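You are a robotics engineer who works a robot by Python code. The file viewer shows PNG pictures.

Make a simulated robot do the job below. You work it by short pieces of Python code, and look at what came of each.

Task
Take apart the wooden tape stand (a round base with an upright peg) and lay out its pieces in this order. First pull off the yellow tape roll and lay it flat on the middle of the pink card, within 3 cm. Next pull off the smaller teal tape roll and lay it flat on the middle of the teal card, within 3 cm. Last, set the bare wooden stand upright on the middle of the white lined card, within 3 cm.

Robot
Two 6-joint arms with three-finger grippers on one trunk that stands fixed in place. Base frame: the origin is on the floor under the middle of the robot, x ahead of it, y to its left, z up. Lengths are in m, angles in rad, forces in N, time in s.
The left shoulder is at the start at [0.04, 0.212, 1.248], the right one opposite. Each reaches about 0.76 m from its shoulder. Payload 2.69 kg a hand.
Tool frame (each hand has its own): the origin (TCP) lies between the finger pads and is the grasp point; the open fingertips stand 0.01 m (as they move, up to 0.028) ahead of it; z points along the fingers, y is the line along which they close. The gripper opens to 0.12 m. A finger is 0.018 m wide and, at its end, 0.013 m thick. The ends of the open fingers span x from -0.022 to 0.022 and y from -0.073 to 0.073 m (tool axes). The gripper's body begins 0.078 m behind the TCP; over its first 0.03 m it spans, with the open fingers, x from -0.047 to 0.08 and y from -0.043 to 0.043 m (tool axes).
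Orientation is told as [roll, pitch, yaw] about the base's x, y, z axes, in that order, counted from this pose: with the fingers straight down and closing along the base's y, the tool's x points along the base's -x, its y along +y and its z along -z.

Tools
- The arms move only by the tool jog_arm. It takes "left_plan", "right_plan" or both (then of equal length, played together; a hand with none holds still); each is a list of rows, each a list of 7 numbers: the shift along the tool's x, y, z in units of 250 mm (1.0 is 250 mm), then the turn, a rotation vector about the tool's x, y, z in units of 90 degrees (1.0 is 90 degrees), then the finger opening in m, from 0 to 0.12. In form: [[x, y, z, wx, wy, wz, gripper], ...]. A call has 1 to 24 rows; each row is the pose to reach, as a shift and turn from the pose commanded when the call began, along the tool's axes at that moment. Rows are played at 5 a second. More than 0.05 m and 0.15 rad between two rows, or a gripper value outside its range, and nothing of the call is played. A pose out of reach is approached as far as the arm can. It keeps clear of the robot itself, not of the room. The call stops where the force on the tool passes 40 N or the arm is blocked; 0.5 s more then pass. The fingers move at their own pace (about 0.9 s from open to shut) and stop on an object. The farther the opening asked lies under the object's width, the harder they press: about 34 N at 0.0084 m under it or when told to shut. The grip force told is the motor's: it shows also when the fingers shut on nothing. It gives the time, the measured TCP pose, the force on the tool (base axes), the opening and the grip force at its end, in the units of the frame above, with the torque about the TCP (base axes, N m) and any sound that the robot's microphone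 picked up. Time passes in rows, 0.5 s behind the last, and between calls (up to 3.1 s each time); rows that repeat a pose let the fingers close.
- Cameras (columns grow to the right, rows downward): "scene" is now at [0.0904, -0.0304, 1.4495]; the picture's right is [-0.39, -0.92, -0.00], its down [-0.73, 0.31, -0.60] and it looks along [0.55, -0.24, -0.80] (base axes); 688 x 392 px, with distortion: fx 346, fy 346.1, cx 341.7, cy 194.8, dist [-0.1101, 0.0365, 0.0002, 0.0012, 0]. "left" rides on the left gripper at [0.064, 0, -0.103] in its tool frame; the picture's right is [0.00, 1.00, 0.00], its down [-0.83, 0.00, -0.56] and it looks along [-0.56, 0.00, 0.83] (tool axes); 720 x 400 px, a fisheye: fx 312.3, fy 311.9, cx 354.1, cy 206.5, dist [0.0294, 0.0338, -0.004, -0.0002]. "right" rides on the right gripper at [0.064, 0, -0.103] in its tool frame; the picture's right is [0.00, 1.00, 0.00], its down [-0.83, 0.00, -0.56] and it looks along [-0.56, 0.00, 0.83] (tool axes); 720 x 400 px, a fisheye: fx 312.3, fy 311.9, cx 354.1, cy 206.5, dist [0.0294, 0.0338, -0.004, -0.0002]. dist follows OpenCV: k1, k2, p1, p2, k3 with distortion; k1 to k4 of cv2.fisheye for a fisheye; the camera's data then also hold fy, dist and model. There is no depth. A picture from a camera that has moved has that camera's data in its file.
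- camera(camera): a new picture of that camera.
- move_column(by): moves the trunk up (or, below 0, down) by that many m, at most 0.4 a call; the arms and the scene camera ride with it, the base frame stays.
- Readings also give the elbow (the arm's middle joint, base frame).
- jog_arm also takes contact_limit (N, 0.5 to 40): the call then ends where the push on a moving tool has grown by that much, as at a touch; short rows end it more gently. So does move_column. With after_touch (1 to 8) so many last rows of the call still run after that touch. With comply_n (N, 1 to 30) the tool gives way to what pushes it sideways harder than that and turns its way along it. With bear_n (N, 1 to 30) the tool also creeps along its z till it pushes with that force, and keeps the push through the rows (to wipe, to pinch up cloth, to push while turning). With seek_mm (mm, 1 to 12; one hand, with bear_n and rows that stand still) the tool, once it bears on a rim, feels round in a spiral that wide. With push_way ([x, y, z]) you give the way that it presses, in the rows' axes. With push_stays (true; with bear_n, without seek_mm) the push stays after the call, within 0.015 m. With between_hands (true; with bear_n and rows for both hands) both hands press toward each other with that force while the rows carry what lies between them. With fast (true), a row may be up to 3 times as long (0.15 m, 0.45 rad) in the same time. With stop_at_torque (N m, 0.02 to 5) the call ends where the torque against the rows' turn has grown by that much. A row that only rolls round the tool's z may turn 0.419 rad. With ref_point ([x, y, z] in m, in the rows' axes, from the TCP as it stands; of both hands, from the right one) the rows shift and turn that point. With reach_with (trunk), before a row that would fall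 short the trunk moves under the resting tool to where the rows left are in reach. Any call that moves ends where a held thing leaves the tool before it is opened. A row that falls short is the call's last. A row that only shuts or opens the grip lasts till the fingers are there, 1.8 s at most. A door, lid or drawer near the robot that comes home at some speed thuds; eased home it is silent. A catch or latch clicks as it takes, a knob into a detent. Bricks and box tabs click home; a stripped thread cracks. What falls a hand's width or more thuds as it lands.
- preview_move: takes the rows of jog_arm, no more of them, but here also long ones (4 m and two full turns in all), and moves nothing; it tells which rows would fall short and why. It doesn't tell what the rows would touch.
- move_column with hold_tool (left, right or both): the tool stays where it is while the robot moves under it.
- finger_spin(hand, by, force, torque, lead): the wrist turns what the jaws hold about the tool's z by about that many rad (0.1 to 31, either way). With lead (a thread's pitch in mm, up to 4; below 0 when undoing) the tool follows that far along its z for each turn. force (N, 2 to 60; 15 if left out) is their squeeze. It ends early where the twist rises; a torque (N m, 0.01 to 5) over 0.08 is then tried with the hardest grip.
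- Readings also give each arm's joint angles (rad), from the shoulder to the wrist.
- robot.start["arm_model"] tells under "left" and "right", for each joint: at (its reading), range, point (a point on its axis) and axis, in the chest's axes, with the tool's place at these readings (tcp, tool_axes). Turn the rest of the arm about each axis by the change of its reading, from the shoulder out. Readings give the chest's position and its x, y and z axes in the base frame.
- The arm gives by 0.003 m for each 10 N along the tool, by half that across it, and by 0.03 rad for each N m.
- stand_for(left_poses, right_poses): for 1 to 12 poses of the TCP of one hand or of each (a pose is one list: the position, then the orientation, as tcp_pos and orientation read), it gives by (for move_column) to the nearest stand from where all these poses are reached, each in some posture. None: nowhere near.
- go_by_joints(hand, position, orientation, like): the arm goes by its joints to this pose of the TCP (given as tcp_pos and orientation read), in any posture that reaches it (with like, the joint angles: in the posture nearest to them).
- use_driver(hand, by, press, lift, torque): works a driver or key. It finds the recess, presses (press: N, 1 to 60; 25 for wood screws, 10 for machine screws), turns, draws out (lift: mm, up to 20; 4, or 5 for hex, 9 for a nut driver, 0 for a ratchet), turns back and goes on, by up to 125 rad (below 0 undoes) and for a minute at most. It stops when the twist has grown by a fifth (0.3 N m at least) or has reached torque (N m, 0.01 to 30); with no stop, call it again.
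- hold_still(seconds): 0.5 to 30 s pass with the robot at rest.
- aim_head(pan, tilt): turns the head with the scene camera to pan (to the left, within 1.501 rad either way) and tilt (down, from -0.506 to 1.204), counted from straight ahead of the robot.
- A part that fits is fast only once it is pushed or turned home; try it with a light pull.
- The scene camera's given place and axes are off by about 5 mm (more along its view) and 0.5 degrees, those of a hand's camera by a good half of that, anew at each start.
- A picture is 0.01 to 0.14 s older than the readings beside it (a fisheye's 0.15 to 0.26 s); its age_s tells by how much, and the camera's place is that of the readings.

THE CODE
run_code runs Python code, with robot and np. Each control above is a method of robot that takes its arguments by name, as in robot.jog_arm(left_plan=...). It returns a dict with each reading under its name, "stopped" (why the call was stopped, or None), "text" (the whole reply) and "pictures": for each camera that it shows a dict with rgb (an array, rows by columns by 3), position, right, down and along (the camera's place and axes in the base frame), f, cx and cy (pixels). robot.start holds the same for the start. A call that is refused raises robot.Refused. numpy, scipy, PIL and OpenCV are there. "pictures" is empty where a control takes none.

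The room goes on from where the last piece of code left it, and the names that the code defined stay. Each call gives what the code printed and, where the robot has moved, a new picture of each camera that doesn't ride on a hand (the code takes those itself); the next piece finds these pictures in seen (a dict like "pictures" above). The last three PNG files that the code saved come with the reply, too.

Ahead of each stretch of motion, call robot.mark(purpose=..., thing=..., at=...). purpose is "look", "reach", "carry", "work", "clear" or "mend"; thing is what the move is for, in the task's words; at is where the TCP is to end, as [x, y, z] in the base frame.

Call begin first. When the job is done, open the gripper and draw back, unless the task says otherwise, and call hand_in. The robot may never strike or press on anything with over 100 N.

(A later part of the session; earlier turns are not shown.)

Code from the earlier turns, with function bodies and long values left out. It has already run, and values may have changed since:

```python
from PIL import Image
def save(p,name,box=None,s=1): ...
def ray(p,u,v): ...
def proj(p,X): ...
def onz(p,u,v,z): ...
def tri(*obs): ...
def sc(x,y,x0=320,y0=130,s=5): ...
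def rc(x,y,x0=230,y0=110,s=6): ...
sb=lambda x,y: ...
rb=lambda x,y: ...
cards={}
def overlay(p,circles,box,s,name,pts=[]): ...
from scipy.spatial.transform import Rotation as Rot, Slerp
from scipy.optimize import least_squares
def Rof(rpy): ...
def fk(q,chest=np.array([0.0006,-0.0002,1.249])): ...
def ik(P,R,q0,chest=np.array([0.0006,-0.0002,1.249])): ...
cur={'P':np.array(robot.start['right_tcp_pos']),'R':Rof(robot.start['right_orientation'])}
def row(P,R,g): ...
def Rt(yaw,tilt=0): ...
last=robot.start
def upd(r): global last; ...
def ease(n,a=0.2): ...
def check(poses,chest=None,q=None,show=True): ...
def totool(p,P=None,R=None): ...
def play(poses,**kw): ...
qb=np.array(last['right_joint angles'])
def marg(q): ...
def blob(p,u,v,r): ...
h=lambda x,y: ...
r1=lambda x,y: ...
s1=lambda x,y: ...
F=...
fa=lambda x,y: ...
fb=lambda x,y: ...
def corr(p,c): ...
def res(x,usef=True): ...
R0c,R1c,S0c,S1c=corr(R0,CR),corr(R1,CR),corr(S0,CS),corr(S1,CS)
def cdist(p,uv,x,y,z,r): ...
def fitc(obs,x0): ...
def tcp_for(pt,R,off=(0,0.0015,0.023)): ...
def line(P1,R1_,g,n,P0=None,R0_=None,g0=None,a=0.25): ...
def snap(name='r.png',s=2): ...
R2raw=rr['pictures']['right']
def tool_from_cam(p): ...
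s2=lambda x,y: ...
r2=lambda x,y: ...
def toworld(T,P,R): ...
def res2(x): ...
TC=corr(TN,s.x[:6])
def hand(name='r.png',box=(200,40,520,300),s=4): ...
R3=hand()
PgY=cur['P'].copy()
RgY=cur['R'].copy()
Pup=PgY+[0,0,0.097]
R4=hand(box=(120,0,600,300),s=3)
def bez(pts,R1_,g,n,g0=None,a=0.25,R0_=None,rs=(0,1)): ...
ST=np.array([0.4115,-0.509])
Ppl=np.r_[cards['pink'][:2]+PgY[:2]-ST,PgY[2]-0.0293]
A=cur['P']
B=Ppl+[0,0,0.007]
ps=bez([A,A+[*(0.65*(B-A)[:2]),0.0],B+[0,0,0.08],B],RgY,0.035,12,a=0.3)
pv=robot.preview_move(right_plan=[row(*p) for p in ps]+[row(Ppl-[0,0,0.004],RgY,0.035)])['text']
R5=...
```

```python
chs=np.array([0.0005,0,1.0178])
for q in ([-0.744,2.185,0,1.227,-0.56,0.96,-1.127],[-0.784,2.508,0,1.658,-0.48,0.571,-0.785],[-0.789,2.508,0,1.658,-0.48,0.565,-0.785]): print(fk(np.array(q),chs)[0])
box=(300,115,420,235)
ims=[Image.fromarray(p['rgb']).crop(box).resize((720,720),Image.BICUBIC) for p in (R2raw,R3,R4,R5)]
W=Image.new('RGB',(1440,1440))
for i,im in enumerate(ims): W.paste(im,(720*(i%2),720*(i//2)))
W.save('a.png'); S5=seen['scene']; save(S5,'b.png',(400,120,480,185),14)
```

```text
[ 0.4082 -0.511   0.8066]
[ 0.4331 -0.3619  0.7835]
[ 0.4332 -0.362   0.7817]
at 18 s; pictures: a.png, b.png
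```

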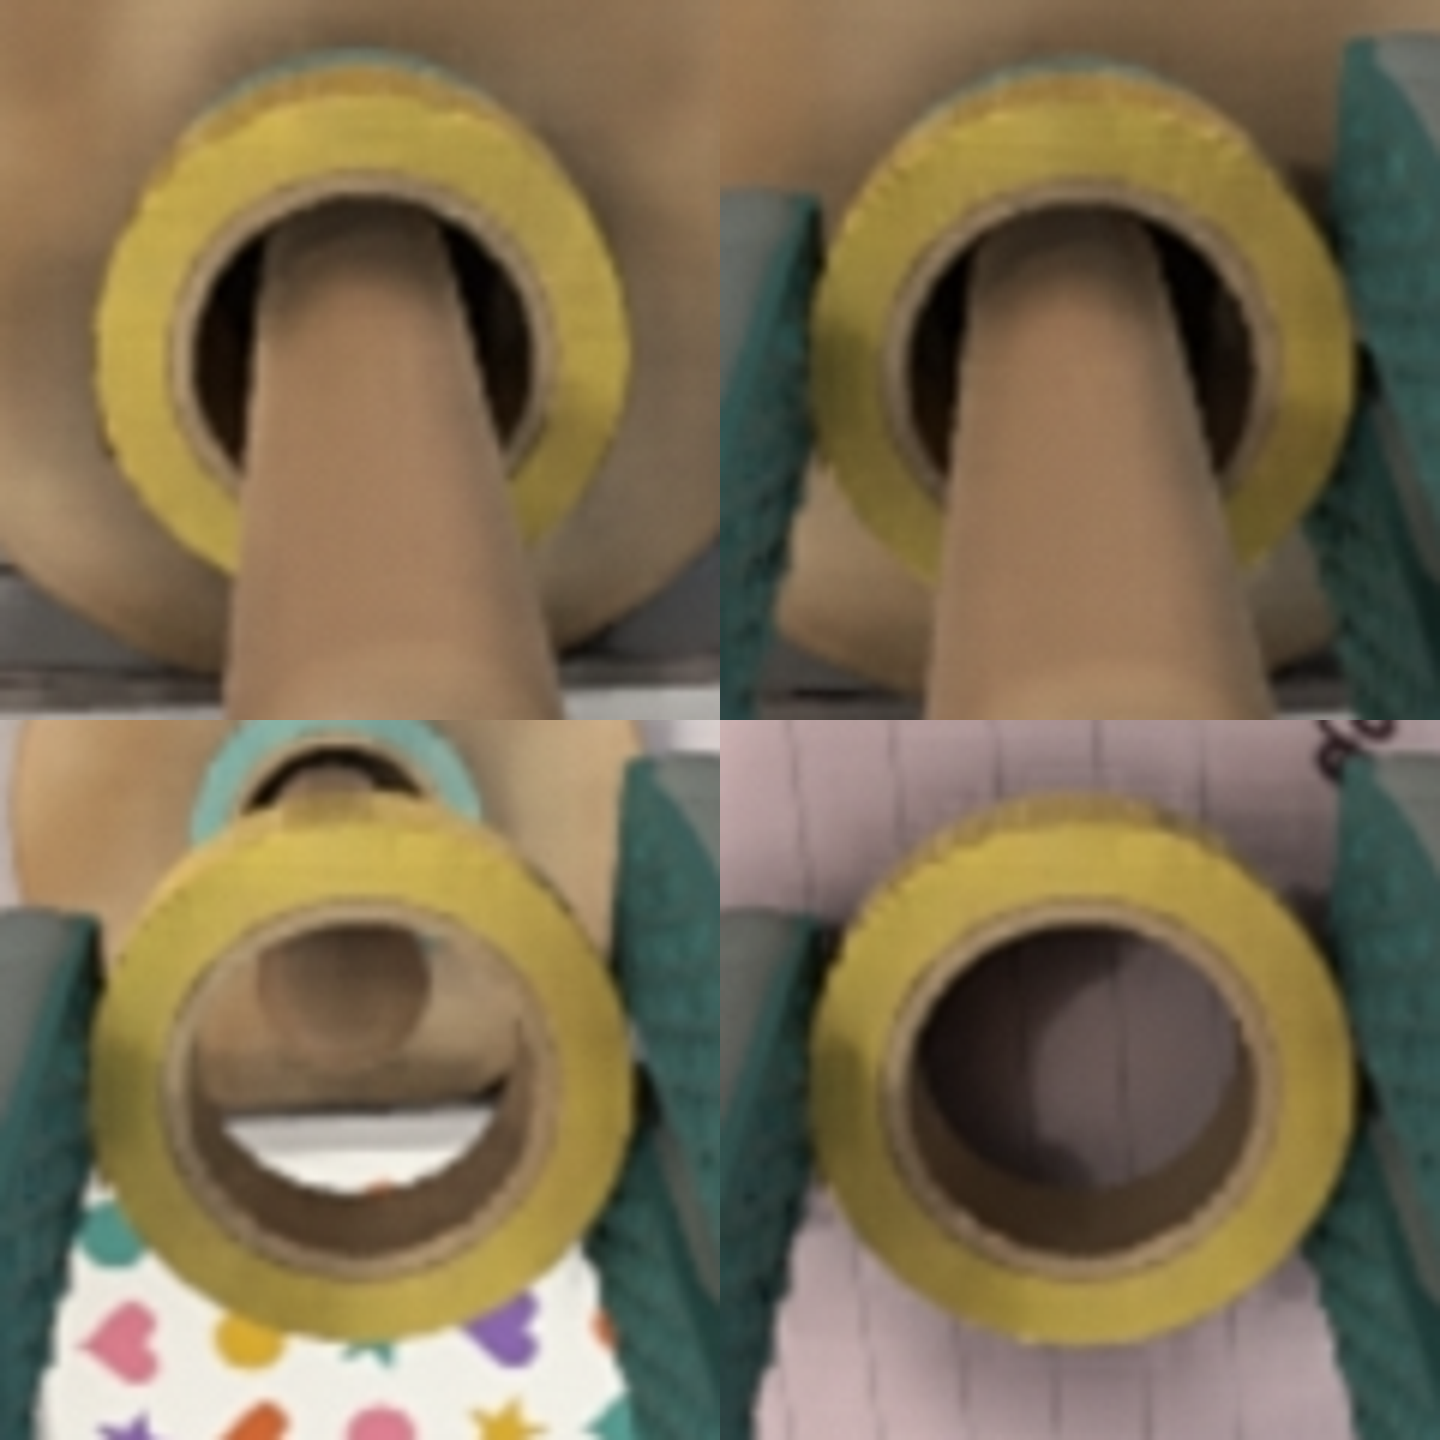

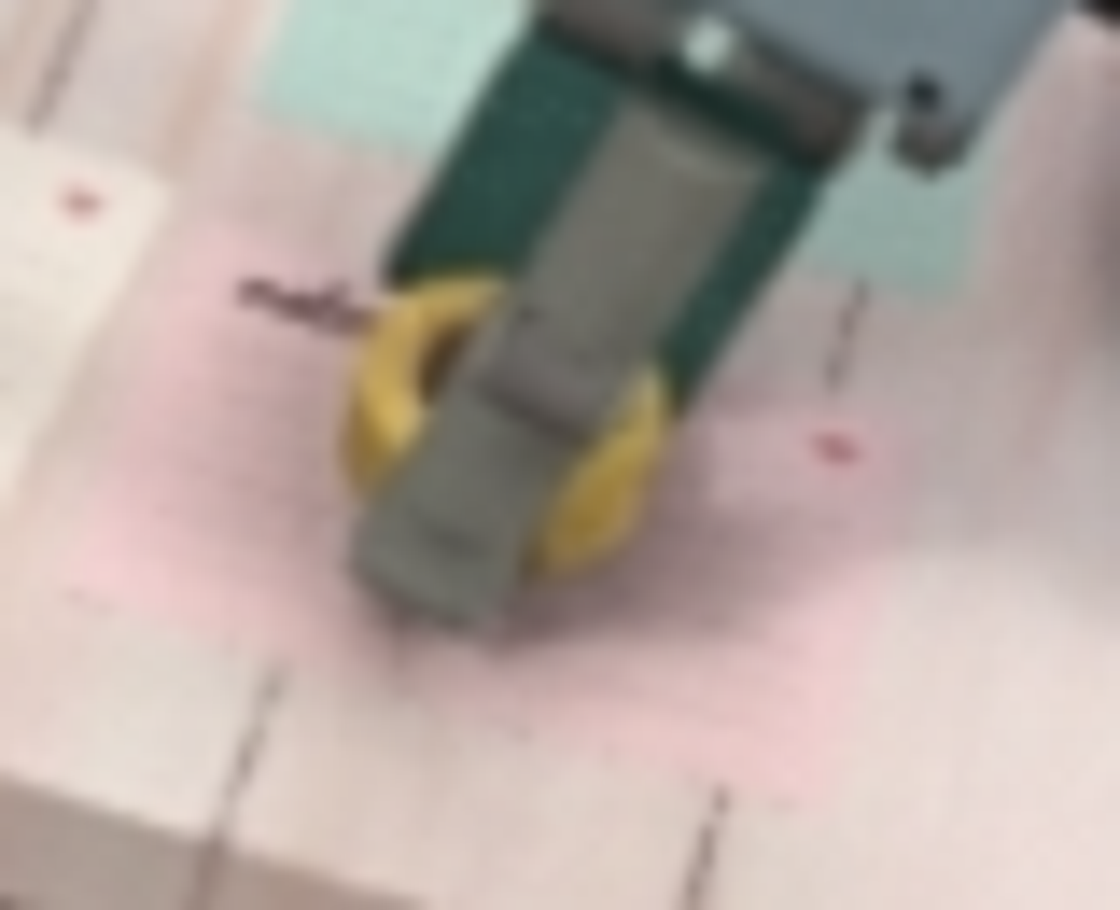

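```python
t3=lambda x,y:(120+x/3-.5,y/3-.5)
def camq(p,q):
    P,R,_=fk(np.array(q),chs); R=Rot.from_matrix(R).as_matrix(); t=toworld(TC,P,R);t['rgb']=p['rgb'];return t
R5q=camq(R5,[-0.789,2.508,0,1.658,-0.48,0.565,-0.785]);R4q=camq(R4,[-0.548,2.248,0.0,1.136,-0.576,1.225,-1.094]);R2q=camq(R2raw,[-0.754,2.192,0.0,1.213,-0.545,0.972,-1.136])
th5=blob(R5,*t3(1341,665),9);th4=blob(R4,*t3(818,102),7)
print(tri((R5q,*th5),(R4q,*th4)),tri((R5q,*th5),(R2q,*F['th']['R2'])),tri((R5,*th5),(R4,*th4)))
print(tri((R5q,*t3(1294,772)),(R4q,*t3(800,188))),tri((R5q,*t3(1294,772)),(R2q,*F['knot']['R2'])))
z6=lambda x,y:(300+(x%720)/6-.5,115+(y%720)/6-.5)
def fitz(p,uvs,r): 
    s=least_squares(lambda x:[cdist(p,uv,*x,r) for uv in uvs],[*onz(p,*np.mean(uvs,0),0.77)]);return s.x,s.fun.round(1)
print(fitz(R5q,[z6(*a) for a in [(811,1090),(1355,1090),(1080,1347),(890,1270),(1275,1270),(1080,825)]],0.0201))
print(fitz(R2q,[z6(*a) for a in [(97,360),(629,360),(170,535),(235,582),(550,530),(360,97)]],0.0201))
```

```text
(array([ 0.4941, -0.479 ,  0.7486]), [0.0003377617044595755, 0.0003377617044594866]) (array([ 0.4935, -0.4792,  0.7482]), [0.0002546113904769121, 0.00025461139047668616]) (array([ 0.4932, -0.4791,  0.7477]), [0.000392513224177334, 0.00039251322417753666])
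(array([ 0.4721, -0.491 ,  0.749 ]), [0.000367019729320873, 0.00036701972932101645]) (array([ 0.4716, -0.4918,  0.7482]), [0.0001652402872160241, 0.0001652402872159688])
(array([ 0.4353, -0.3607,  0.7651]), array([-0. , -0.1,  0.1, -0.1,  0. ,  0.1]))
(array([ 0.4103, -0.5096,  0.7874]), array([-0.3,  0.1,  0.1,  0.2, -0.2,  0.1]))
at 18 s; pictures: none, as the robot has not moved
```

```python
ZT=0.749
def boxd(X,lo,hi): return np.linalg.norm(np.maximum(0,np.maximum(np.array(lo)-X,X-np.array(hi))),axis=1)
def clear_peg(poses,xy=ST,z=(0.79,0.851),r=0.008):
    pts=np.array([[*xy,zz] for zz in np.linspace(*z,30)]);out=[]
    for P,R,g in poses:
        X=(pts-P)@R
        out.append(min(boxd(X,[-0.024,g/2,-0.08],[0.024,g/2+0.025,0.028]).min(),boxd(X,[-0.012,-g/2-0.025,-0.08],[0.012,-g/2,0.028]).min(),boxd(X,[-0.047,-0.045,-0.15],[0.08,0.045,-0.078]).min())-r)
    return np.array(out)
RT=Rt(-2.5,0.23); ST=np.array([0.4113,-0.5091])
PT=tcp_for((*ST,0.7705),RT,(0,0.0005,0.023));print(PT)
A=np.array([0.4332,-0.362,0.7817]);cur['P']=A.copy()
A1=A+[0,0,0.03]
p_up=line(A1,cur['R'],0.06,3)
ps=bez([A,A+[0,0,0.10],PT+[0.055,0.045,0.11],PT+[0,0,0.085],PT],RT,0.06,16,a=0.25,rs=(0.1,0.7))
print(clear_peg(ps).round(3)); check(ps)
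pv=robot.preview_move(right_plan=[row(*p) for p in ps])['text'];print(pv)
```

```text
[ 0.4068 -0.5118  0.7929]
[0.065 0.065 0.066 0.068 0.069 0.06  0.048 0.035 0.019 0.01  0.016 0.02
 0.021 0.021 0.017 0.015]
[ 0.433 -0.362  0.784] 0.06 dP 0.003 dR 0.000 [-0.78  2.51  0.    1.66 -0.48  0.57 -0.79] 0.0
[ 0.433 -0.363  0.793] 0.06 dP 0.008 dR 0.000 [-0.76  2.5   0.    1.66 -0.48  0.6  -0.78] 0.0
[ 0.434 -0.365  0.807] 0.06 dP 0.014 dR 0.000 [-0.72  2.5   0.    1.65 -0.49  0.64 -0.78] 0.0
[ 0.435 -0.371  0.825] 0.06 dP 0.019 dR 0.007 [-0.68  2.49  0.    1.63 -0.49  0.7  -0.78] 0.0
[ 0.437 -0.382  0.844] 0.06 dP 0.022 dR 0.009 [-0.64  2.47 -0.    1.58 -0.5   0.78 -0.8 ] 0.0
[ 0.438 -0.398  0.859] 0.06 dP 0.022 dR 0.009 [-0.61  2.44 -0.    1.52 -0.5   0.85 -0.83] 0.0
[ 0.439 -0.417  0.87 ] 0.06 dP 0.022 dR 0.009 [-0.6   2.41  0.    1.45 -0.5   0.92 -0.86] 0.0
[ 0.437 -0.439  0.876] 0.06 dP 0.022 dR 0.009 [-0.59  2.37 -0.    1.38 -0.51  0.98 -0.91] 0.0
[ 0.433 -0.46   0.876] 0.06 dP 0.022 dR 0.009 [-0.6   2.32 -0.    1.31 -0.52  1.02 -0.95] 0.0
[ 0.427 -0.48   0.869] 0.06 dP 0.022 dR 0.009 [-0.61  2.27 -0.    1.27 -0.54  1.04 -0.99] 0.0
[ 0.419 -0.496  0.855] 0.06 dP 0.022 dR 0.004 [-0.62  2.22 -0.    1.25 -0.57  1.03 -1.02] 0.0
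[ 0.413 -0.506  0.836] 0.06 dP 0.022 dR 0.000 [-0.65  2.18 -0.    1.25 -0.59  1.   -1.04] 0.0
[ 0.409 -0.51   0.818] 0.06 dP 0.019 dR 0.000 [-0.68  2.16  0.    1.25 -0.59  0.96 -1.06] 0.0
[ 0.407 -0.512  0.804] 0.06 dP 0.014 dR 0.000 [-0.72  2.15  0.    1.25 -0.58  0.93 -1.07] 0.0
[ 0.407 -0.512  0.796] 0.06 dP 0.008 dR 0.000 [-0.74  2.15 -0.    1.25 -0.57  0.91 -1.09] 0.0
[ 0.407 -0.512  0.793] 0.06 dP 0.003 dR 0.000 [-0.75  2.15  0.    1.25 -0.56  0.9  -1.09] 0.0
every row is in reach
at 18 s; pictures: scene
```

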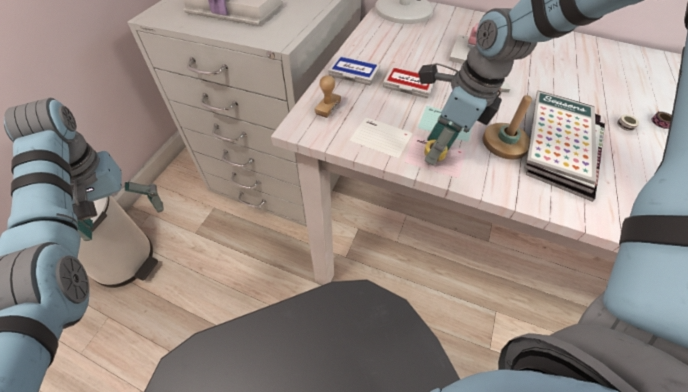

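```python
robot.mark(purpose='clear',thing='yellow tape roll',at=A.tolist())
upd(robot.jog_arm(right_plan=[[0,0,0,0,0,0,0.06]]))
def settle():
    P,R,_=fk(np.array(last['right_joint angles']),np.array([0.0005,0,last['chest position'][2]])); cur['P']=P; return P
A=settle();print(A)
ps=bez([A,A+[0,0,0.10],PT+[0.07,0.025,0.12],PT+[0,0,0.09],PT+[0,0,0.001]],RT,0.06,16,a=0.25,rs=(0.1,0.7))
cl=clear_peg(ps);print(cl.round(3))
pv=robot.preview_move(right_plan=[row(*p) for p in ps])['text'];print(pv)
if 'fall short' not in pv and cl.min()>0.014:
    robot.mark(purpose='reach',thing='teal tape roll',at=PT.tolist())
    play(ps);print(settle())
    R6=hand()
    overlay(R6,[(*ST,0.775,0.0182,(255,0,0)),(*ST,0.775,0.0127,(255,0,0)),(*ST,0.759,0.045,(0,0,255))],(250,60,490,260),5,'c.png',[cur['P']+cur['R']@[0,0,0.02]])
```

```text
stopped None t 18.8 P [0.4319, -0.361, 0.7822] o [-0.003, 0.195, -2.446] F [-0.6, 0.0, 0.8] M [-0.01, 0.03, 0.01] w 0.0602 gf 0.0 q [-0.789, 2.508, 0.0, 1.658, -0.48, 0.565, -0.787] chest [0.0005, -0.0, 1.0178]
[ 0.4332 -0.362   0.7817]
[0.065 0.065 0.066 0.068 0.068 0.06  0.05  0.038 0.024 0.018 0.021 0.022
 0.022 0.022 0.018 0.016]
every row is in reach
stopped None t 22.4 P [0.4055, -0.5098, 0.7953] o [0.0, 0.229, -2.499] F [-0.2, -0.2, 1.0] M [0.0, 0.01, 0.0] w 0.0602 gf 0.1 q [-0.73, 2.138, 0.0, 1.271, -0.588, 0.902, -1.073] chest [0.0003, 0.0002, 1.0179]
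[ 0.405  -0.5106  0.7945]
at 22 s; pictures: scene, r.png, c.png
```

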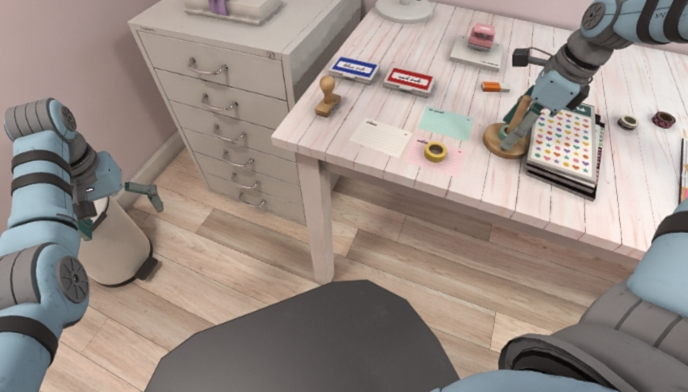

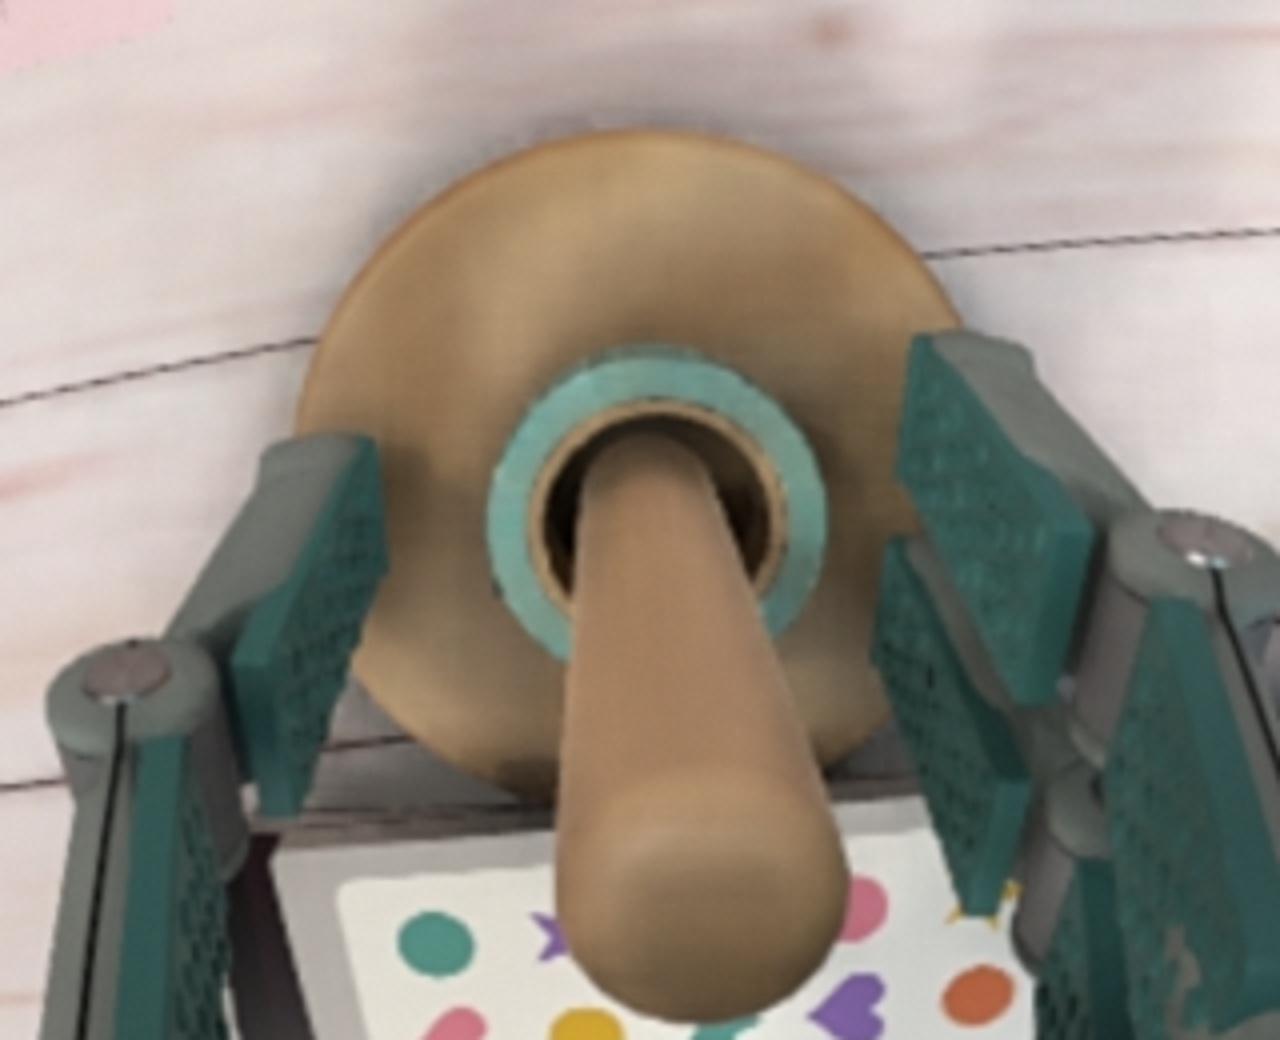

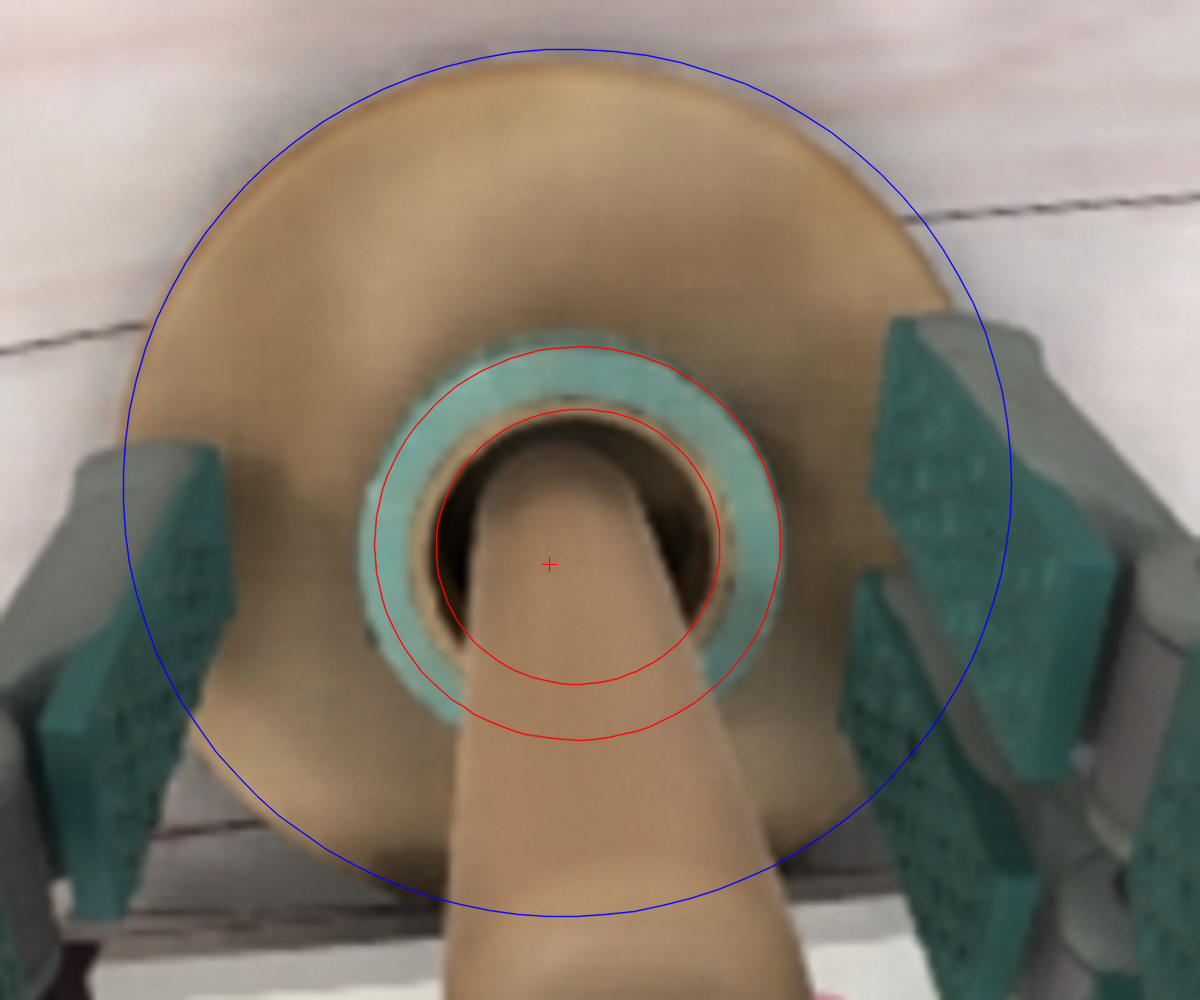

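```python
x,f=fitz(R6,[r2(*a) for a in [(431,550),(715,550),(572,415),(475,450),(670,450),(465,638),(692,622)]],0.0127)
tt=cur['R'].T@(x-cur['P']);print(x,f,tt)
Pg=cur['P']+cur['R']@[0,tt[1],0]+[0,0,-0.0015]
robot.mark(purpose='reach',thing='teal tape roll',at=Pg.tolist())
play([(Pg,cur['R'],0.045),(Pg,cur['R'],0.033)]);print(settle())
R7=hand()
```

```text
[ 0.4107 -0.5091  0.7745] [ 0.   0.1 -0.2  0.1 -0.  -0.1 -0. ] [0.0008 0.0022 0.0207]
stopped None t 23.1 P [0.4066, -0.5131, 0.7965] o [0.007, 0.229, -2.497] F [-0.3, -0.4, 8.2] M [-0.19, -0.02, 0.02] w 0.0374 gf 13.4 q [-0.742, 2.147, 0.0, 1.253, -0.572, 0.902, -1.086] chest [0.0003, 0.001, 1.0174]
[ 0.4078 -0.5133  0.7951]
at 23 s; pictures: scene, r.png
```

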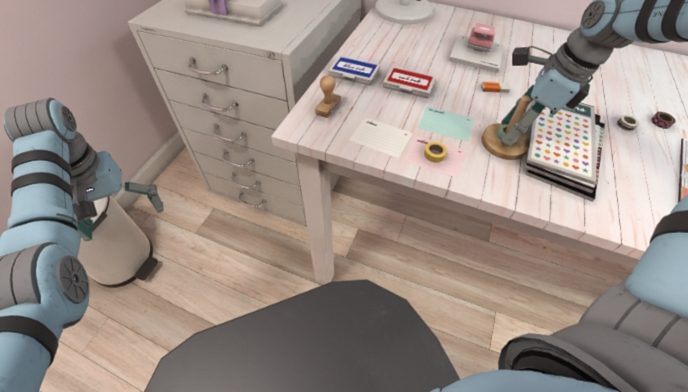

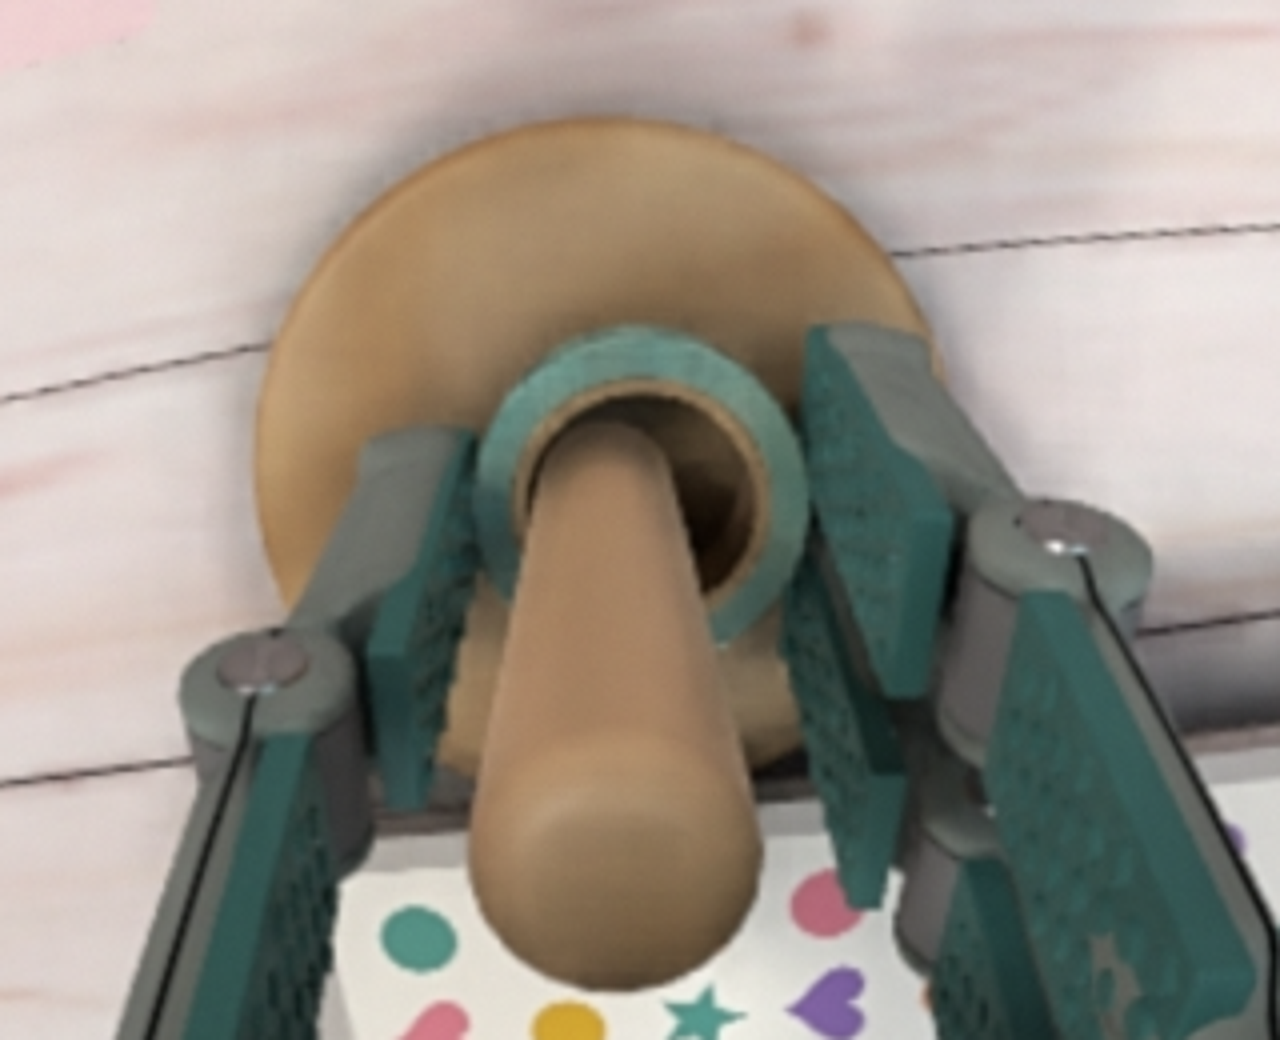

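```python
q4=lambda x,y:(200+x/4-.5,40+y/4-.5)
xr,f=fitz(R7,[q4(*a) for a in [(528,495),(754,500),(641,394),(560,425),(722,427),(722,578)]],0.0127);print('roll',xr,f,cur['R'].T@(xr-cur['P']))
xb,f=fitz(R7,[q4(*a) for a in [(255,450),(600,121),(350,222),(850,215),(285,595),(940,380),(790,745)]],0.045);print('base',xb,f,cur['R'].T@(xb-cur['P']))
xb0,f=fitz(R6,[q4(*a) for a in [(298,425),(650,131),(400,228),(900,235),(360,685),(845,748),(490,782)]],0.045);print('base before',xb0,f)
print('peg top',onz(R7,*q4(616,865),0.851),onz(R6,*q4(702,895),0.851))
```

```text
roll [ 0.4138 -0.5092  0.7745] [-0.   0.1 -0.1  0.1 -0.  -0. ] [0.0024 0.0002 0.0217]
base [ 0.4105 -0.5066  0.7556] [-0.  -0.3  0.3  0.3 -0.1 -0.2  0.1] [-0.0029 -0.004   0.0398]
base before [ 0.4094 -0.5087  0.7572] [-0.4 -0.  -0.1  0.4  0.6 -0.4 -0. ]
peg top [ 0.4098 -0.5073  0.851 ] [ 0.4088 -0.5097  0.851 ]
at 23 s; pictures: none, as the robot has not moved
```

```python
PgT=cur['P'].copy();RgT=cur['R'].copy()
ps=line(PgT+[0,0,0.114],RgT,0.033,11,a=0.3)
ps=[(P+np.array([-0.0015,0.0015,0])*np.clip((P[2]-PgT[2]-0.002)/0.008,0,1),R,g) for P,R,g in ps]
robot.mark(purpose='work',thing='teal tape roll',at=ps[-1][0].tolist())
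play(ps);print(settle())
R8=hand(box=(120,0,600,300),s=3)
```

```text
stopped None t 25.6 P [0.4065, -0.5127, 0.9076] o [0.002, 0.229, -2.501] F [0.5, -0.8, -0.4] M [-0.01, 0.02, 0.02] w 0.0374 gf 13.7 q [-0.496, 2.211, 0.0, 1.169, -0.609, 1.21, -1.028] chest [0.0003, 0.0, 1.0186]
[ 0.4062 -0.5124  0.9081]
at 26 s; pictures: scene, r.png
```

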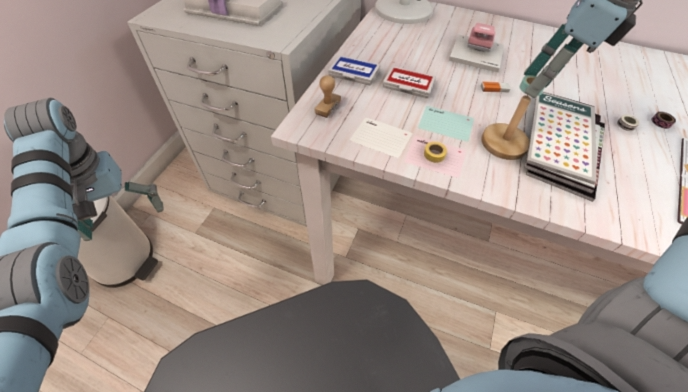

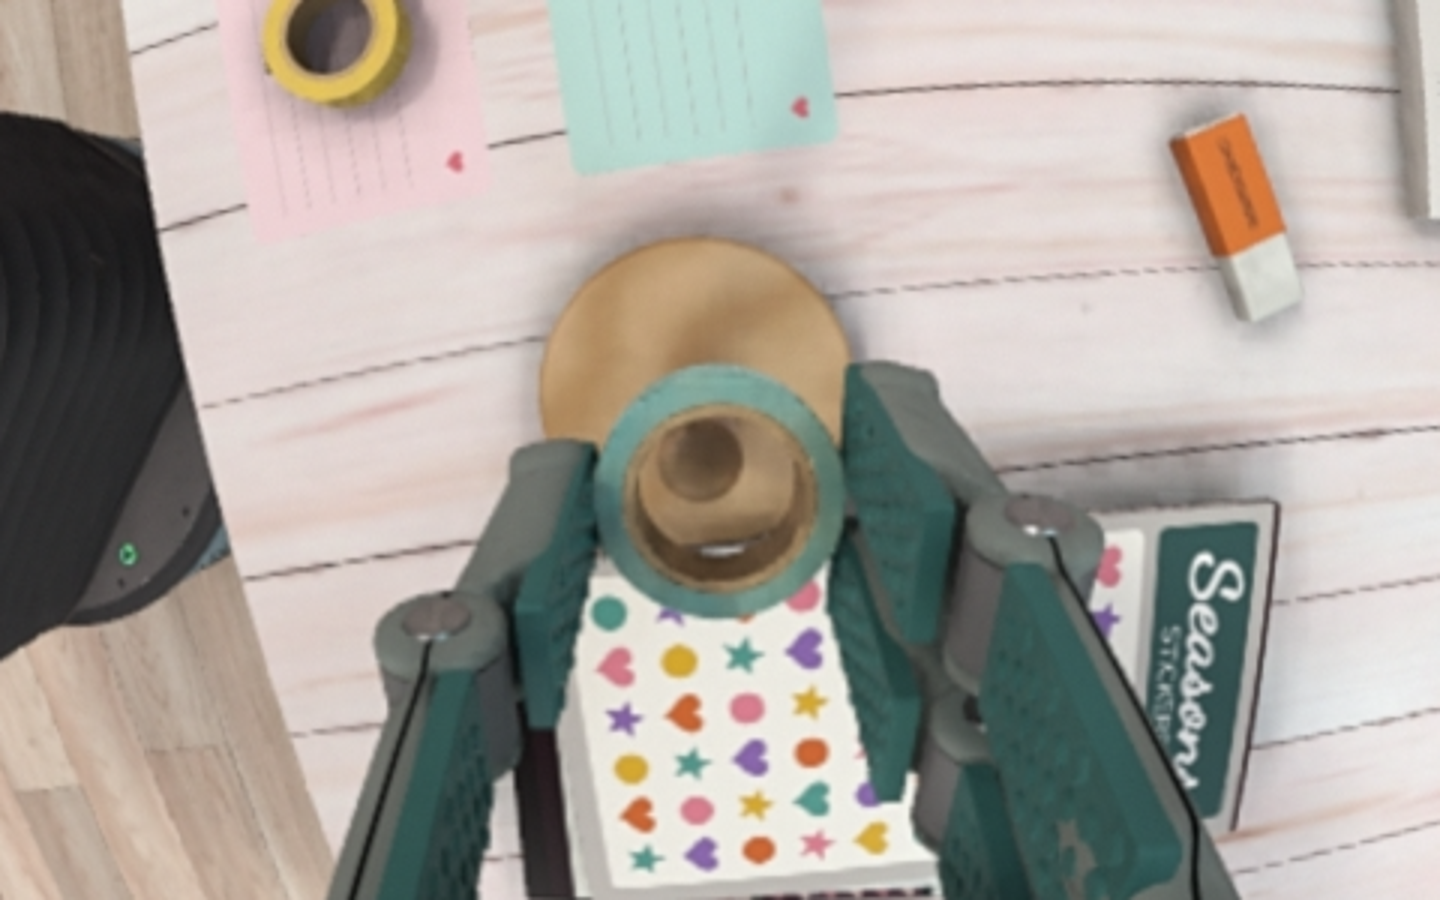

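```python
ct=(onz(R5q,*t3(1068,186),ZT)+onz(R5q,*t3(1371,707),ZT))/2; cp=(onz(R5q,*t3(926,187),ZT)+onz(R5q,*t3(533,792),ZT))/2
print(ct,cards['teal'],cp,cards['pink'])
ct=(ct+cards['teal'])/2
Ppl=np.r_[ct[:2]+PgT[:2]-xr[:2],0.7835]
A=cur['P'];B=Ppl+[0,0,0.007]
ps=bez([A,A+[*(0.8*(B-A)[:2]),0.0],B+[0,0,0.09],B],RgT,0.033,11,a=0.3)
check(ps);cl=clear_peg(ps);print(cl.round(3))
pv=robot.preview_move(right_plan=[row(*p) for p in ps]+[row(Ppl-[0,0,0.005],RgT,0.033)])['text'];print(pv)
if 'fall short' not in pv and cl.min()>0.014:
    robot.mark(purpose='carry',thing='teal tape roll',at=Ppl.tolist())
    play(ps);print(settle())
    if last['stopped'] is None:
        z0=cur['P'][2];z1=Ppl[2]-0.005
        play([(np.r_[cur['P'][:2],z],cur['R'],0.033) for z in np.linspace(z0,z1,8)[1:]],contact_limit=2.5);print(settle())
    R9=hand(box=(120,0,600,300),s=3); print(Ppl)
```

```text
[ 0.5025 -0.4309  0.749 ] [ 0.5058 -0.432   0.7467] [ 0.4327 -0.3608  0.749 ] [ 0.4351 -0.3602  0.7467]
[ 0.409 -0.51   0.908] 0.033 dP 0.004 dR 0.000 [-0.51  2.22 -0.    1.17 -0.59  1.2  -1.03] 0.0
[ 0.418 -0.502  0.908] 0.033 dP 0.012 dR 0.000 [-0.54  2.26 -0.    1.16 -0.55  1.19 -1.03] 0.0
[ 0.433 -0.49   0.906] 0.033 dP 0.020 dR 0.001 [-0.6   2.32 -0.    1.14 -0.48  1.16 -1.04] 0.0
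[ 0.453 -0.474  0.902] 0.033 dP 0.026 dR 0.001 [-0.68  2.39 -0.    1.11 -0.39  1.13 -1.04] 0.0
[ 0.471 -0.458  0.892] 0.033 dP 0.026 dR 0.001 [-0.75  2.45 -0.    1.08 -0.31  1.1  -1.05] 0.0
[ 0.485 -0.446  0.874] 0.033 dP 0.026 dR 0.001 [-0.83  2.49  0.    1.06 -0.25  1.06 -1.06] 0.0
[ 0.493 -0.44   0.851] 0.033 dP 0.026 dR 0.001 [-0.89  2.51  0.    1.06 -0.2   1.   -1.08] 0.0
[ 0.497 -0.437  0.826] 0.033 dP 0.026 dR 0.001 [-0.95  2.52  0.    1.06 -0.17  0.94 -1.1 ] 0.0
[ 0.498 -0.436  0.806] 0.033 dP 0.020 dR 0.001 [-1.    2.52 -0.    1.06 -0.14  0.9  -1.12] 0.0
[ 0.498 -0.436  0.794] 0.033 dP 0.012 dR 0.000 [-1.03  2.52 -0.    1.06 -0.12  0.88 -1.14] 0.0
[ 0.498 -0.436  0.79 ] 0.033 dP 0.004 dR 0.000 [-1.04  2.52  0.    1.06 -0.11  0.87 -1.14] 0.0
[0.024 0.021 0.021 0.035 0.054 0.068 0.07  0.055 0.046 0.043 0.042]
every row is in reach
stopped None t 28.4 P [0.498, -0.4351, 0.7898] o [0.005, 0.229, -2.499] F [0.2, 1.0, 0.6] M [0.02, -0.01, 0.0] w 0.0374 gf 13.5 q [-1.042, 2.522, 0.0, 1.061, -0.112, 0.867, -1.14] chest [0.0004, 0.0001, 1.0186]
[ 0.4987 -0.4349  0.7901]
stopped stopped in row 6 (right hand): the force on the tool changed by as much as was asked; the commanded pose now lies on the row's line, as far along as the tool got t 30.1 P [0.4983, -0.4355, 0.7823] o [0.005, 0.229, -2.499] F [0.0, 0.2, 0.9] M [-0.01, -0.02, -0.01] w 0.0374 gf 13.9 q [-1.059, 2.52, 0.0, 1.059, -0.101, 0.857, -1.15] chest [0.0002, 0.0002, 1.0186]
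[ 0.4976 -0.4354  0.7831]
[ 0.4982 -0.4355  0.7835]
at 30 s; pictures: scene, r.png
```

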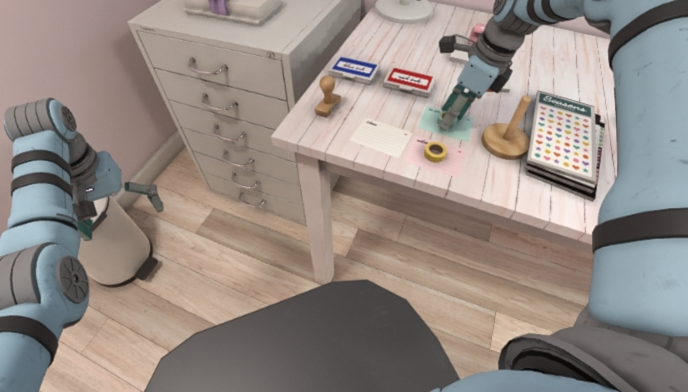

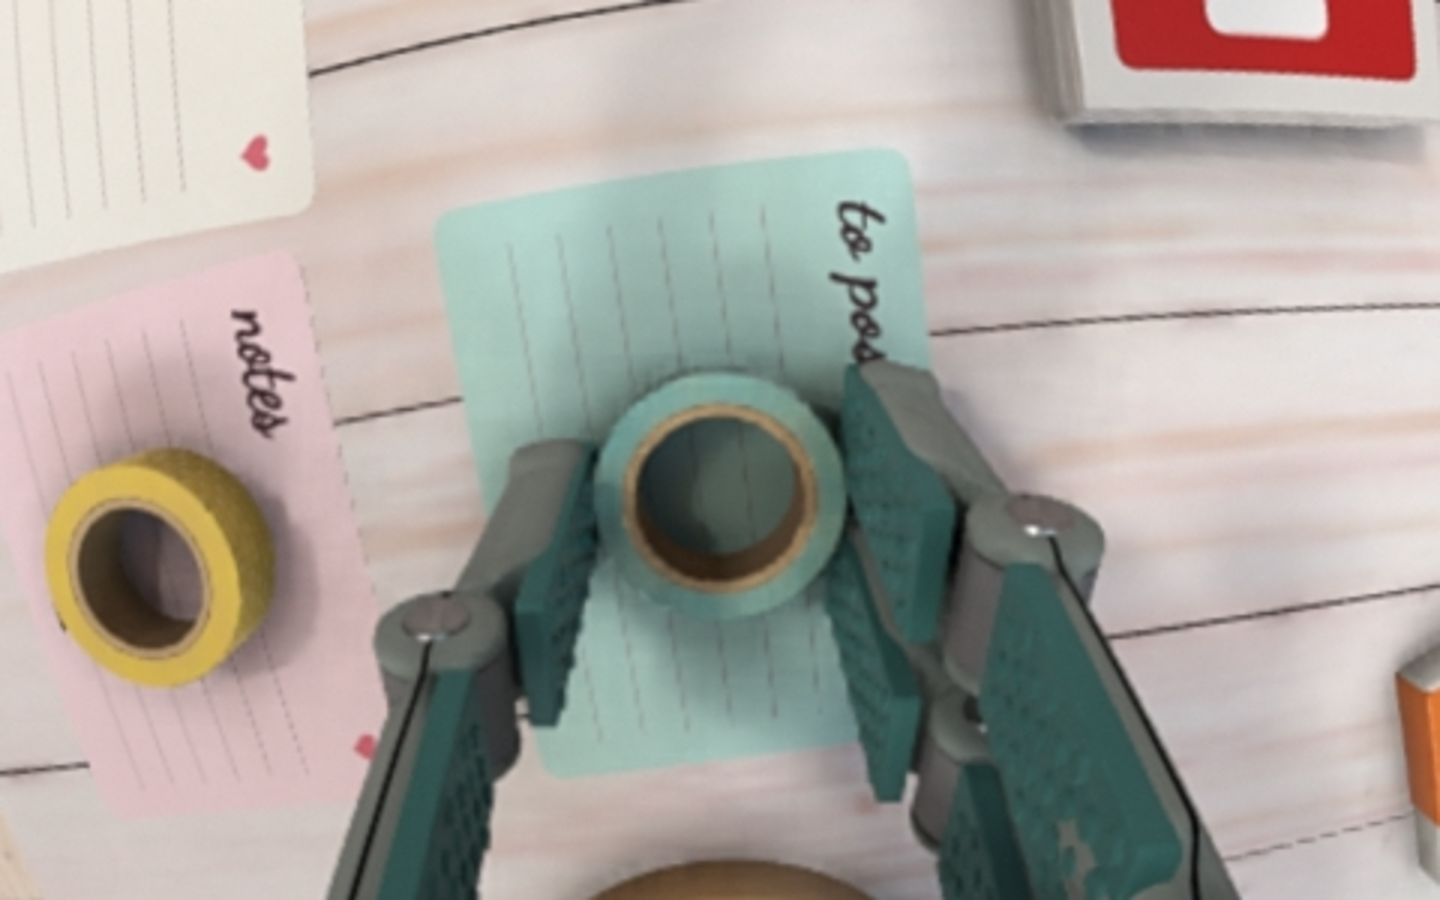

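```python
x8,f=fitz(R8,[t3(*a) for a in [(540,385),(697,238),(585,282),(805,280),(851,365),(546,432)]],0.045);print(x8,f,onz(R8,*t3(700,458),0.851))
ST2=np.array([0.4106,-0.5070])
RS=Rt(-2.22,0.75); PS=tcp_for((*ST2,0.826),RS,(0,0,0.009));print(PS)
A=cur['P']
ps=bez([A,A+[0,0,0.09],PS+[0.03,0.03,0.075],PS+[0,0,0.045],PS],RS,0.058,14,a=0.25,rs=(0.2,0.92))
print(clear_peg(ps,ST2).round(3));check(ps)
RW=Rt(-2.3,0.75);cw=cards['wh'][:2]+[-0.002,0];PW=tcp_for((*cw,0.826),RW,(0,0,0.009))
ps2=bez([PS,PS+[0.03,0.027,0.0],PS+[0.03,0.04,0.075],PW+[-0.03,-0.06,0.06],PW+[0,0,0.05],PW+[0,0,0.006]],RW,0.01,16,R0_=RS)
check(ps2,q=ik(PS,RS,qb,chs)[0])
print(robot.preview_move(right_plan=[row(*p) for p in ps+ps2[1::2]])['text'])
print('stamp',tri((R0c,*h(888,563)),(S0c,*sc(52,160)[1:])),onz(R0c,*h(878,522),0.765))
```

```text
[ 0.4099 -0.5062  0.7556] [ 0.  -0.3  0.3  0.   0.1 -0.1] [ 0.4099 -0.5064  0.851 ]
[ 0.4069 -0.5119  0.8326]
[0.04  0.041 0.044 0.049 0.052 0.057 0.048 0.039 0.028 0.02  0.02  0.021
 0.021 0.021]
[ 0.498 -0.435  0.786] 0.058 dP 0.003 dR 0.000 [-1.05  2.52 -0.    1.06 -0.11  0.86 -1.15] 0.0
[ 0.497 -0.436  0.794] 0.058 dP 0.008 dR 0.000 [-1.03  2.52  0.    1.06 -0.12  0.88 -1.13] 0.0
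[ 0.496 -0.437  0.808] 0.058 dP 0.014 dR 0.000 [-0.99  2.51 -0.    1.07 -0.15  0.9  -1.12] 0.0
[ 0.492 -0.44   0.827] 0.058 dP 0.019 dR 0.012 [-0.93  2.49 -0.    1.08 -0.18  0.94 -1.11] 0.0
[ 0.485 -0.446  0.844] 0.058 dP 0.020 dR 0.078 [-0.86  2.43  0.    1.11 -0.17  0.96 -1.19] 0.0
[ 0.475 -0.453  0.86 ] 0.058 dP 0.020 dR 0.078 [-0.79  2.36  0.    1.12 -0.18  0.99 -1.26] 0.0
[ 0.463 -0.463  0.871] 0.058 dP 0.020 dR 0.078 [-0.73  2.28 -0.    1.12 -0.18  1.03 -1.34] 0.0
[ 0.449 -0.475  0.879] 0.058 dP 0.020 dR 0.078 [-0.67  2.2  -0.    1.11 -0.19  1.08 -1.42] 0.0
[ 0.434 -0.488  0.879] 0.058 dP 0.020 dR 0.078 [-0.64  2.11  0.    1.08 -0.19  1.14 -1.51] 0.0
[ 0.42  -0.5    0.871] 0.058 dP 0.020 dR 0.078 [-0.65  2.04 -0.    1.03 -0.15  1.2  -1.63] 0.0
[ 0.411 -0.508  0.857] 0.058 dP 0.019 dR 0.075 [-0.73  2.01  0.    0.96 -0.05  1.25 -1.77] 0.0
[ 0.408 -0.511  0.844] 0.058 dP 0.014 dR 0.035 [-0.82  2.   -0.    0.91  0.04  1.27 -1.86] 0.0
[ 0.407 -0.512  0.835] 0.058 dP 0.008 dR 0.000 [-0.85  2.    0.    0.91  0.07  1.27 -1.89] 0.0
[ 0.407 -0.512  0.833] 0.058 dP 0.003 dR 0.000 [-0.86  2.    0.    0.91  0.08  1.26 -1.9 ] 0.0
[ 0.409 -0.51   0.833] 0.01 dP 0.126 dR 0.590 [-0.86  2.01  0.    0.91  0.09  1.26 -1.89] 0.0
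[ 0.415 -0.504  0.835] 0.01 dP 0.009 dR 0.002 [-0.85  2.02  0.    0.93  0.09  1.24 -1.88] 0.0
[ 0.423 -0.494  0.842] 0.01 dP 0.014 dR 0.004 [-0.82  2.04 -0.    0.98  0.07  1.2  -1.84] 0.0
[ 0.432 -0.48   0.853] 0.01 dP 0.020 dR 0.006 [-0.75  2.05 -0.    1.05  0.03  1.16 -1.78] 0.0
[ 0.44  -0.463  0.865] 0.01 dP 0.023 dR 0.007 [-0.69  2.07  0.    1.13 -0.    1.1  -1.71] 0.0
[ 0.449 -0.443  0.874] 0.01 dP 0.023 dR 0.007 [-0.65  2.1   0.    1.21 -0.02  1.04 -1.65] 0.0
[ 0.458 -0.423  0.88 ] 0.01 dP 0.023 dR 0.007 [-0.63  2.13  0.    1.28 -0.01  0.97 -1.61] 0.0
[ 0.467 -0.402  0.883] 0.01 dP 0.023 dR 0.007 [-0.62  2.18 -0.    1.35  0.02  0.9  -1.59] 0.0
[ 0.476 -0.381  0.884] 0.01 dP 0.023 dR 0.007 [-0.63  2.23 -0.    1.4   0.08  0.84 -1.58] 0.0
[ 0.485 -0.36   0.883] 0.01 dP 0.023 dR 0.007 [-0.65  2.29 -0.    1.45  0.15  0.77 -1.6 ] 0.0
[ 0.494 -0.339  0.879] 0.01 dP 0.023 dR 0.007 [-0.68  2.35 -0.    1.49  0.24  0.72 -1.63] 0.0
[ 0.503 -0.319  0.872] 0.01 dP 0.023 dR 0.007 [-0.72  2.42  0.    1.52  0.36  0.66 -1.69] 0.0
[ 0.51  -0.303  0.861] 0.01 dP 0.020 dR 0.006 [-0.76  2.47  0.    1.53  0.47  0.62 -1.76] 0.0
[ 0.513 -0.296  0.85 ] 0.01 dP 0.014 dR 0.004 [-0.8   2.5  -0.    1.54  0.56  0.6  -1.82] 0.0
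[ 0.514 -0.294  0.841] 0.01 dP 0.009 dR 0.003 [-0.82  2.51 -0.    1.54  0.6   0.59 -1.86] 0.0
[ 0.514 -0.294  0.839] 0.01 dP 0.003 dR 0.001 [-0.83  2.51  0.    1.54  0.61  0.58 -1.88] 0.0
every row is in reach
stamp (array([ 0.6398, -0.2263,  0.8076]), [0.00200498186952588, 0.0020049818695257824]) [ 0.6242 -0.2294  0.765 ]
at 30 s; pictures: scene
```

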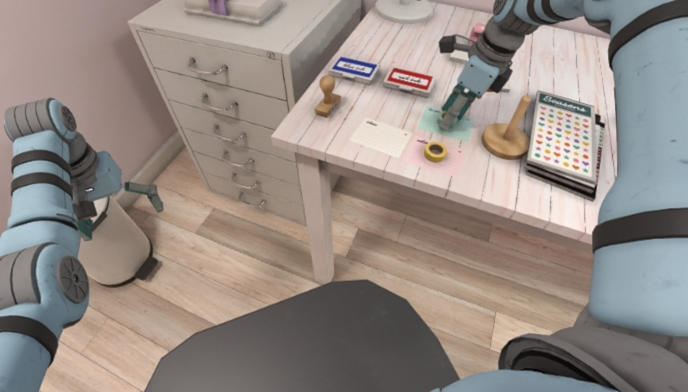

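```python
robot.mark(purpose='clear',thing='teal tape roll',at=cur['P'].tolist())
upd(robot.jog_arm(right_plan=[[0,0,0,0,0,0,0.058]]));A=settle()
ST2=np.array([0.4103,-0.5066]);PS=tcp_for((*ST2,0.826),RS,(0,0,0.009))
ps=bez([A,A+[0,0,0.09],PS+[0.03,0.03,0.07],PS+[0,0,0.04],PS],RS,0.058,14,a=0.25,rs=(0.2,0.92))
ps=[(P,R,g if i<10 else 0.058-0.004*(i-9)) for i,(P,R,g) in enumerate(ps)]
print(clear_peg(ps,ST2).round(3))
robot.mark(purpose='reach',thing='wooden stand',at=PS.tolist())
play(ps);print(settle(),PS)
R10=hand(box=(120,0,600,400),s=2.5)
overlay(R10,[(*ST2,0.851,0.008,(255,0,0)),(*ST2,0.826,0.008,(0,255,0)),(*ST2,0.761,0.008,(255,0,0)),(*ST2,0.757,0.045,(0,0,255))],(250,0,490,240),5,'c.png',[cur['P']+cur['R']@[0,0,0.009]])
```

```text
stopped None t 30.6 P [0.4985, -0.4356, 0.782] o [0.003, 0.229, -2.499] F [-0.1, 0.4, 0.1] M [0.03, 0.02, -0.01] w 0.058 gf 0.0 q [-1.059, 2.522, 0.0, 1.058, -0.099, 0.857, -1.15] chest [0.0004, 0.0, 1.0186]
[0.041 0.042 0.045 0.05  0.052 0.055 0.049 0.038 0.029 0.02  0.018 0.017
 0.015 0.013]
stopped None t 33.7 P [0.4054, -0.5127, 0.8322] o [0.005, 0.748, -2.22] F [-0.1, -0.2, 0.0] M [0.0, 0.03, -0.02] w 0.0415 gf 0.1 q [-0.833, 1.988, 0.0, 0.929, 0.051, 1.248, -1.885] chest [0.0004, 0.0, 1.0186]
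[ 0.4054 -0.5119  0.8324] [ 0.4066 -0.5115  0.8326]
at 34 s; pictures: scene, r.png, c.png
```

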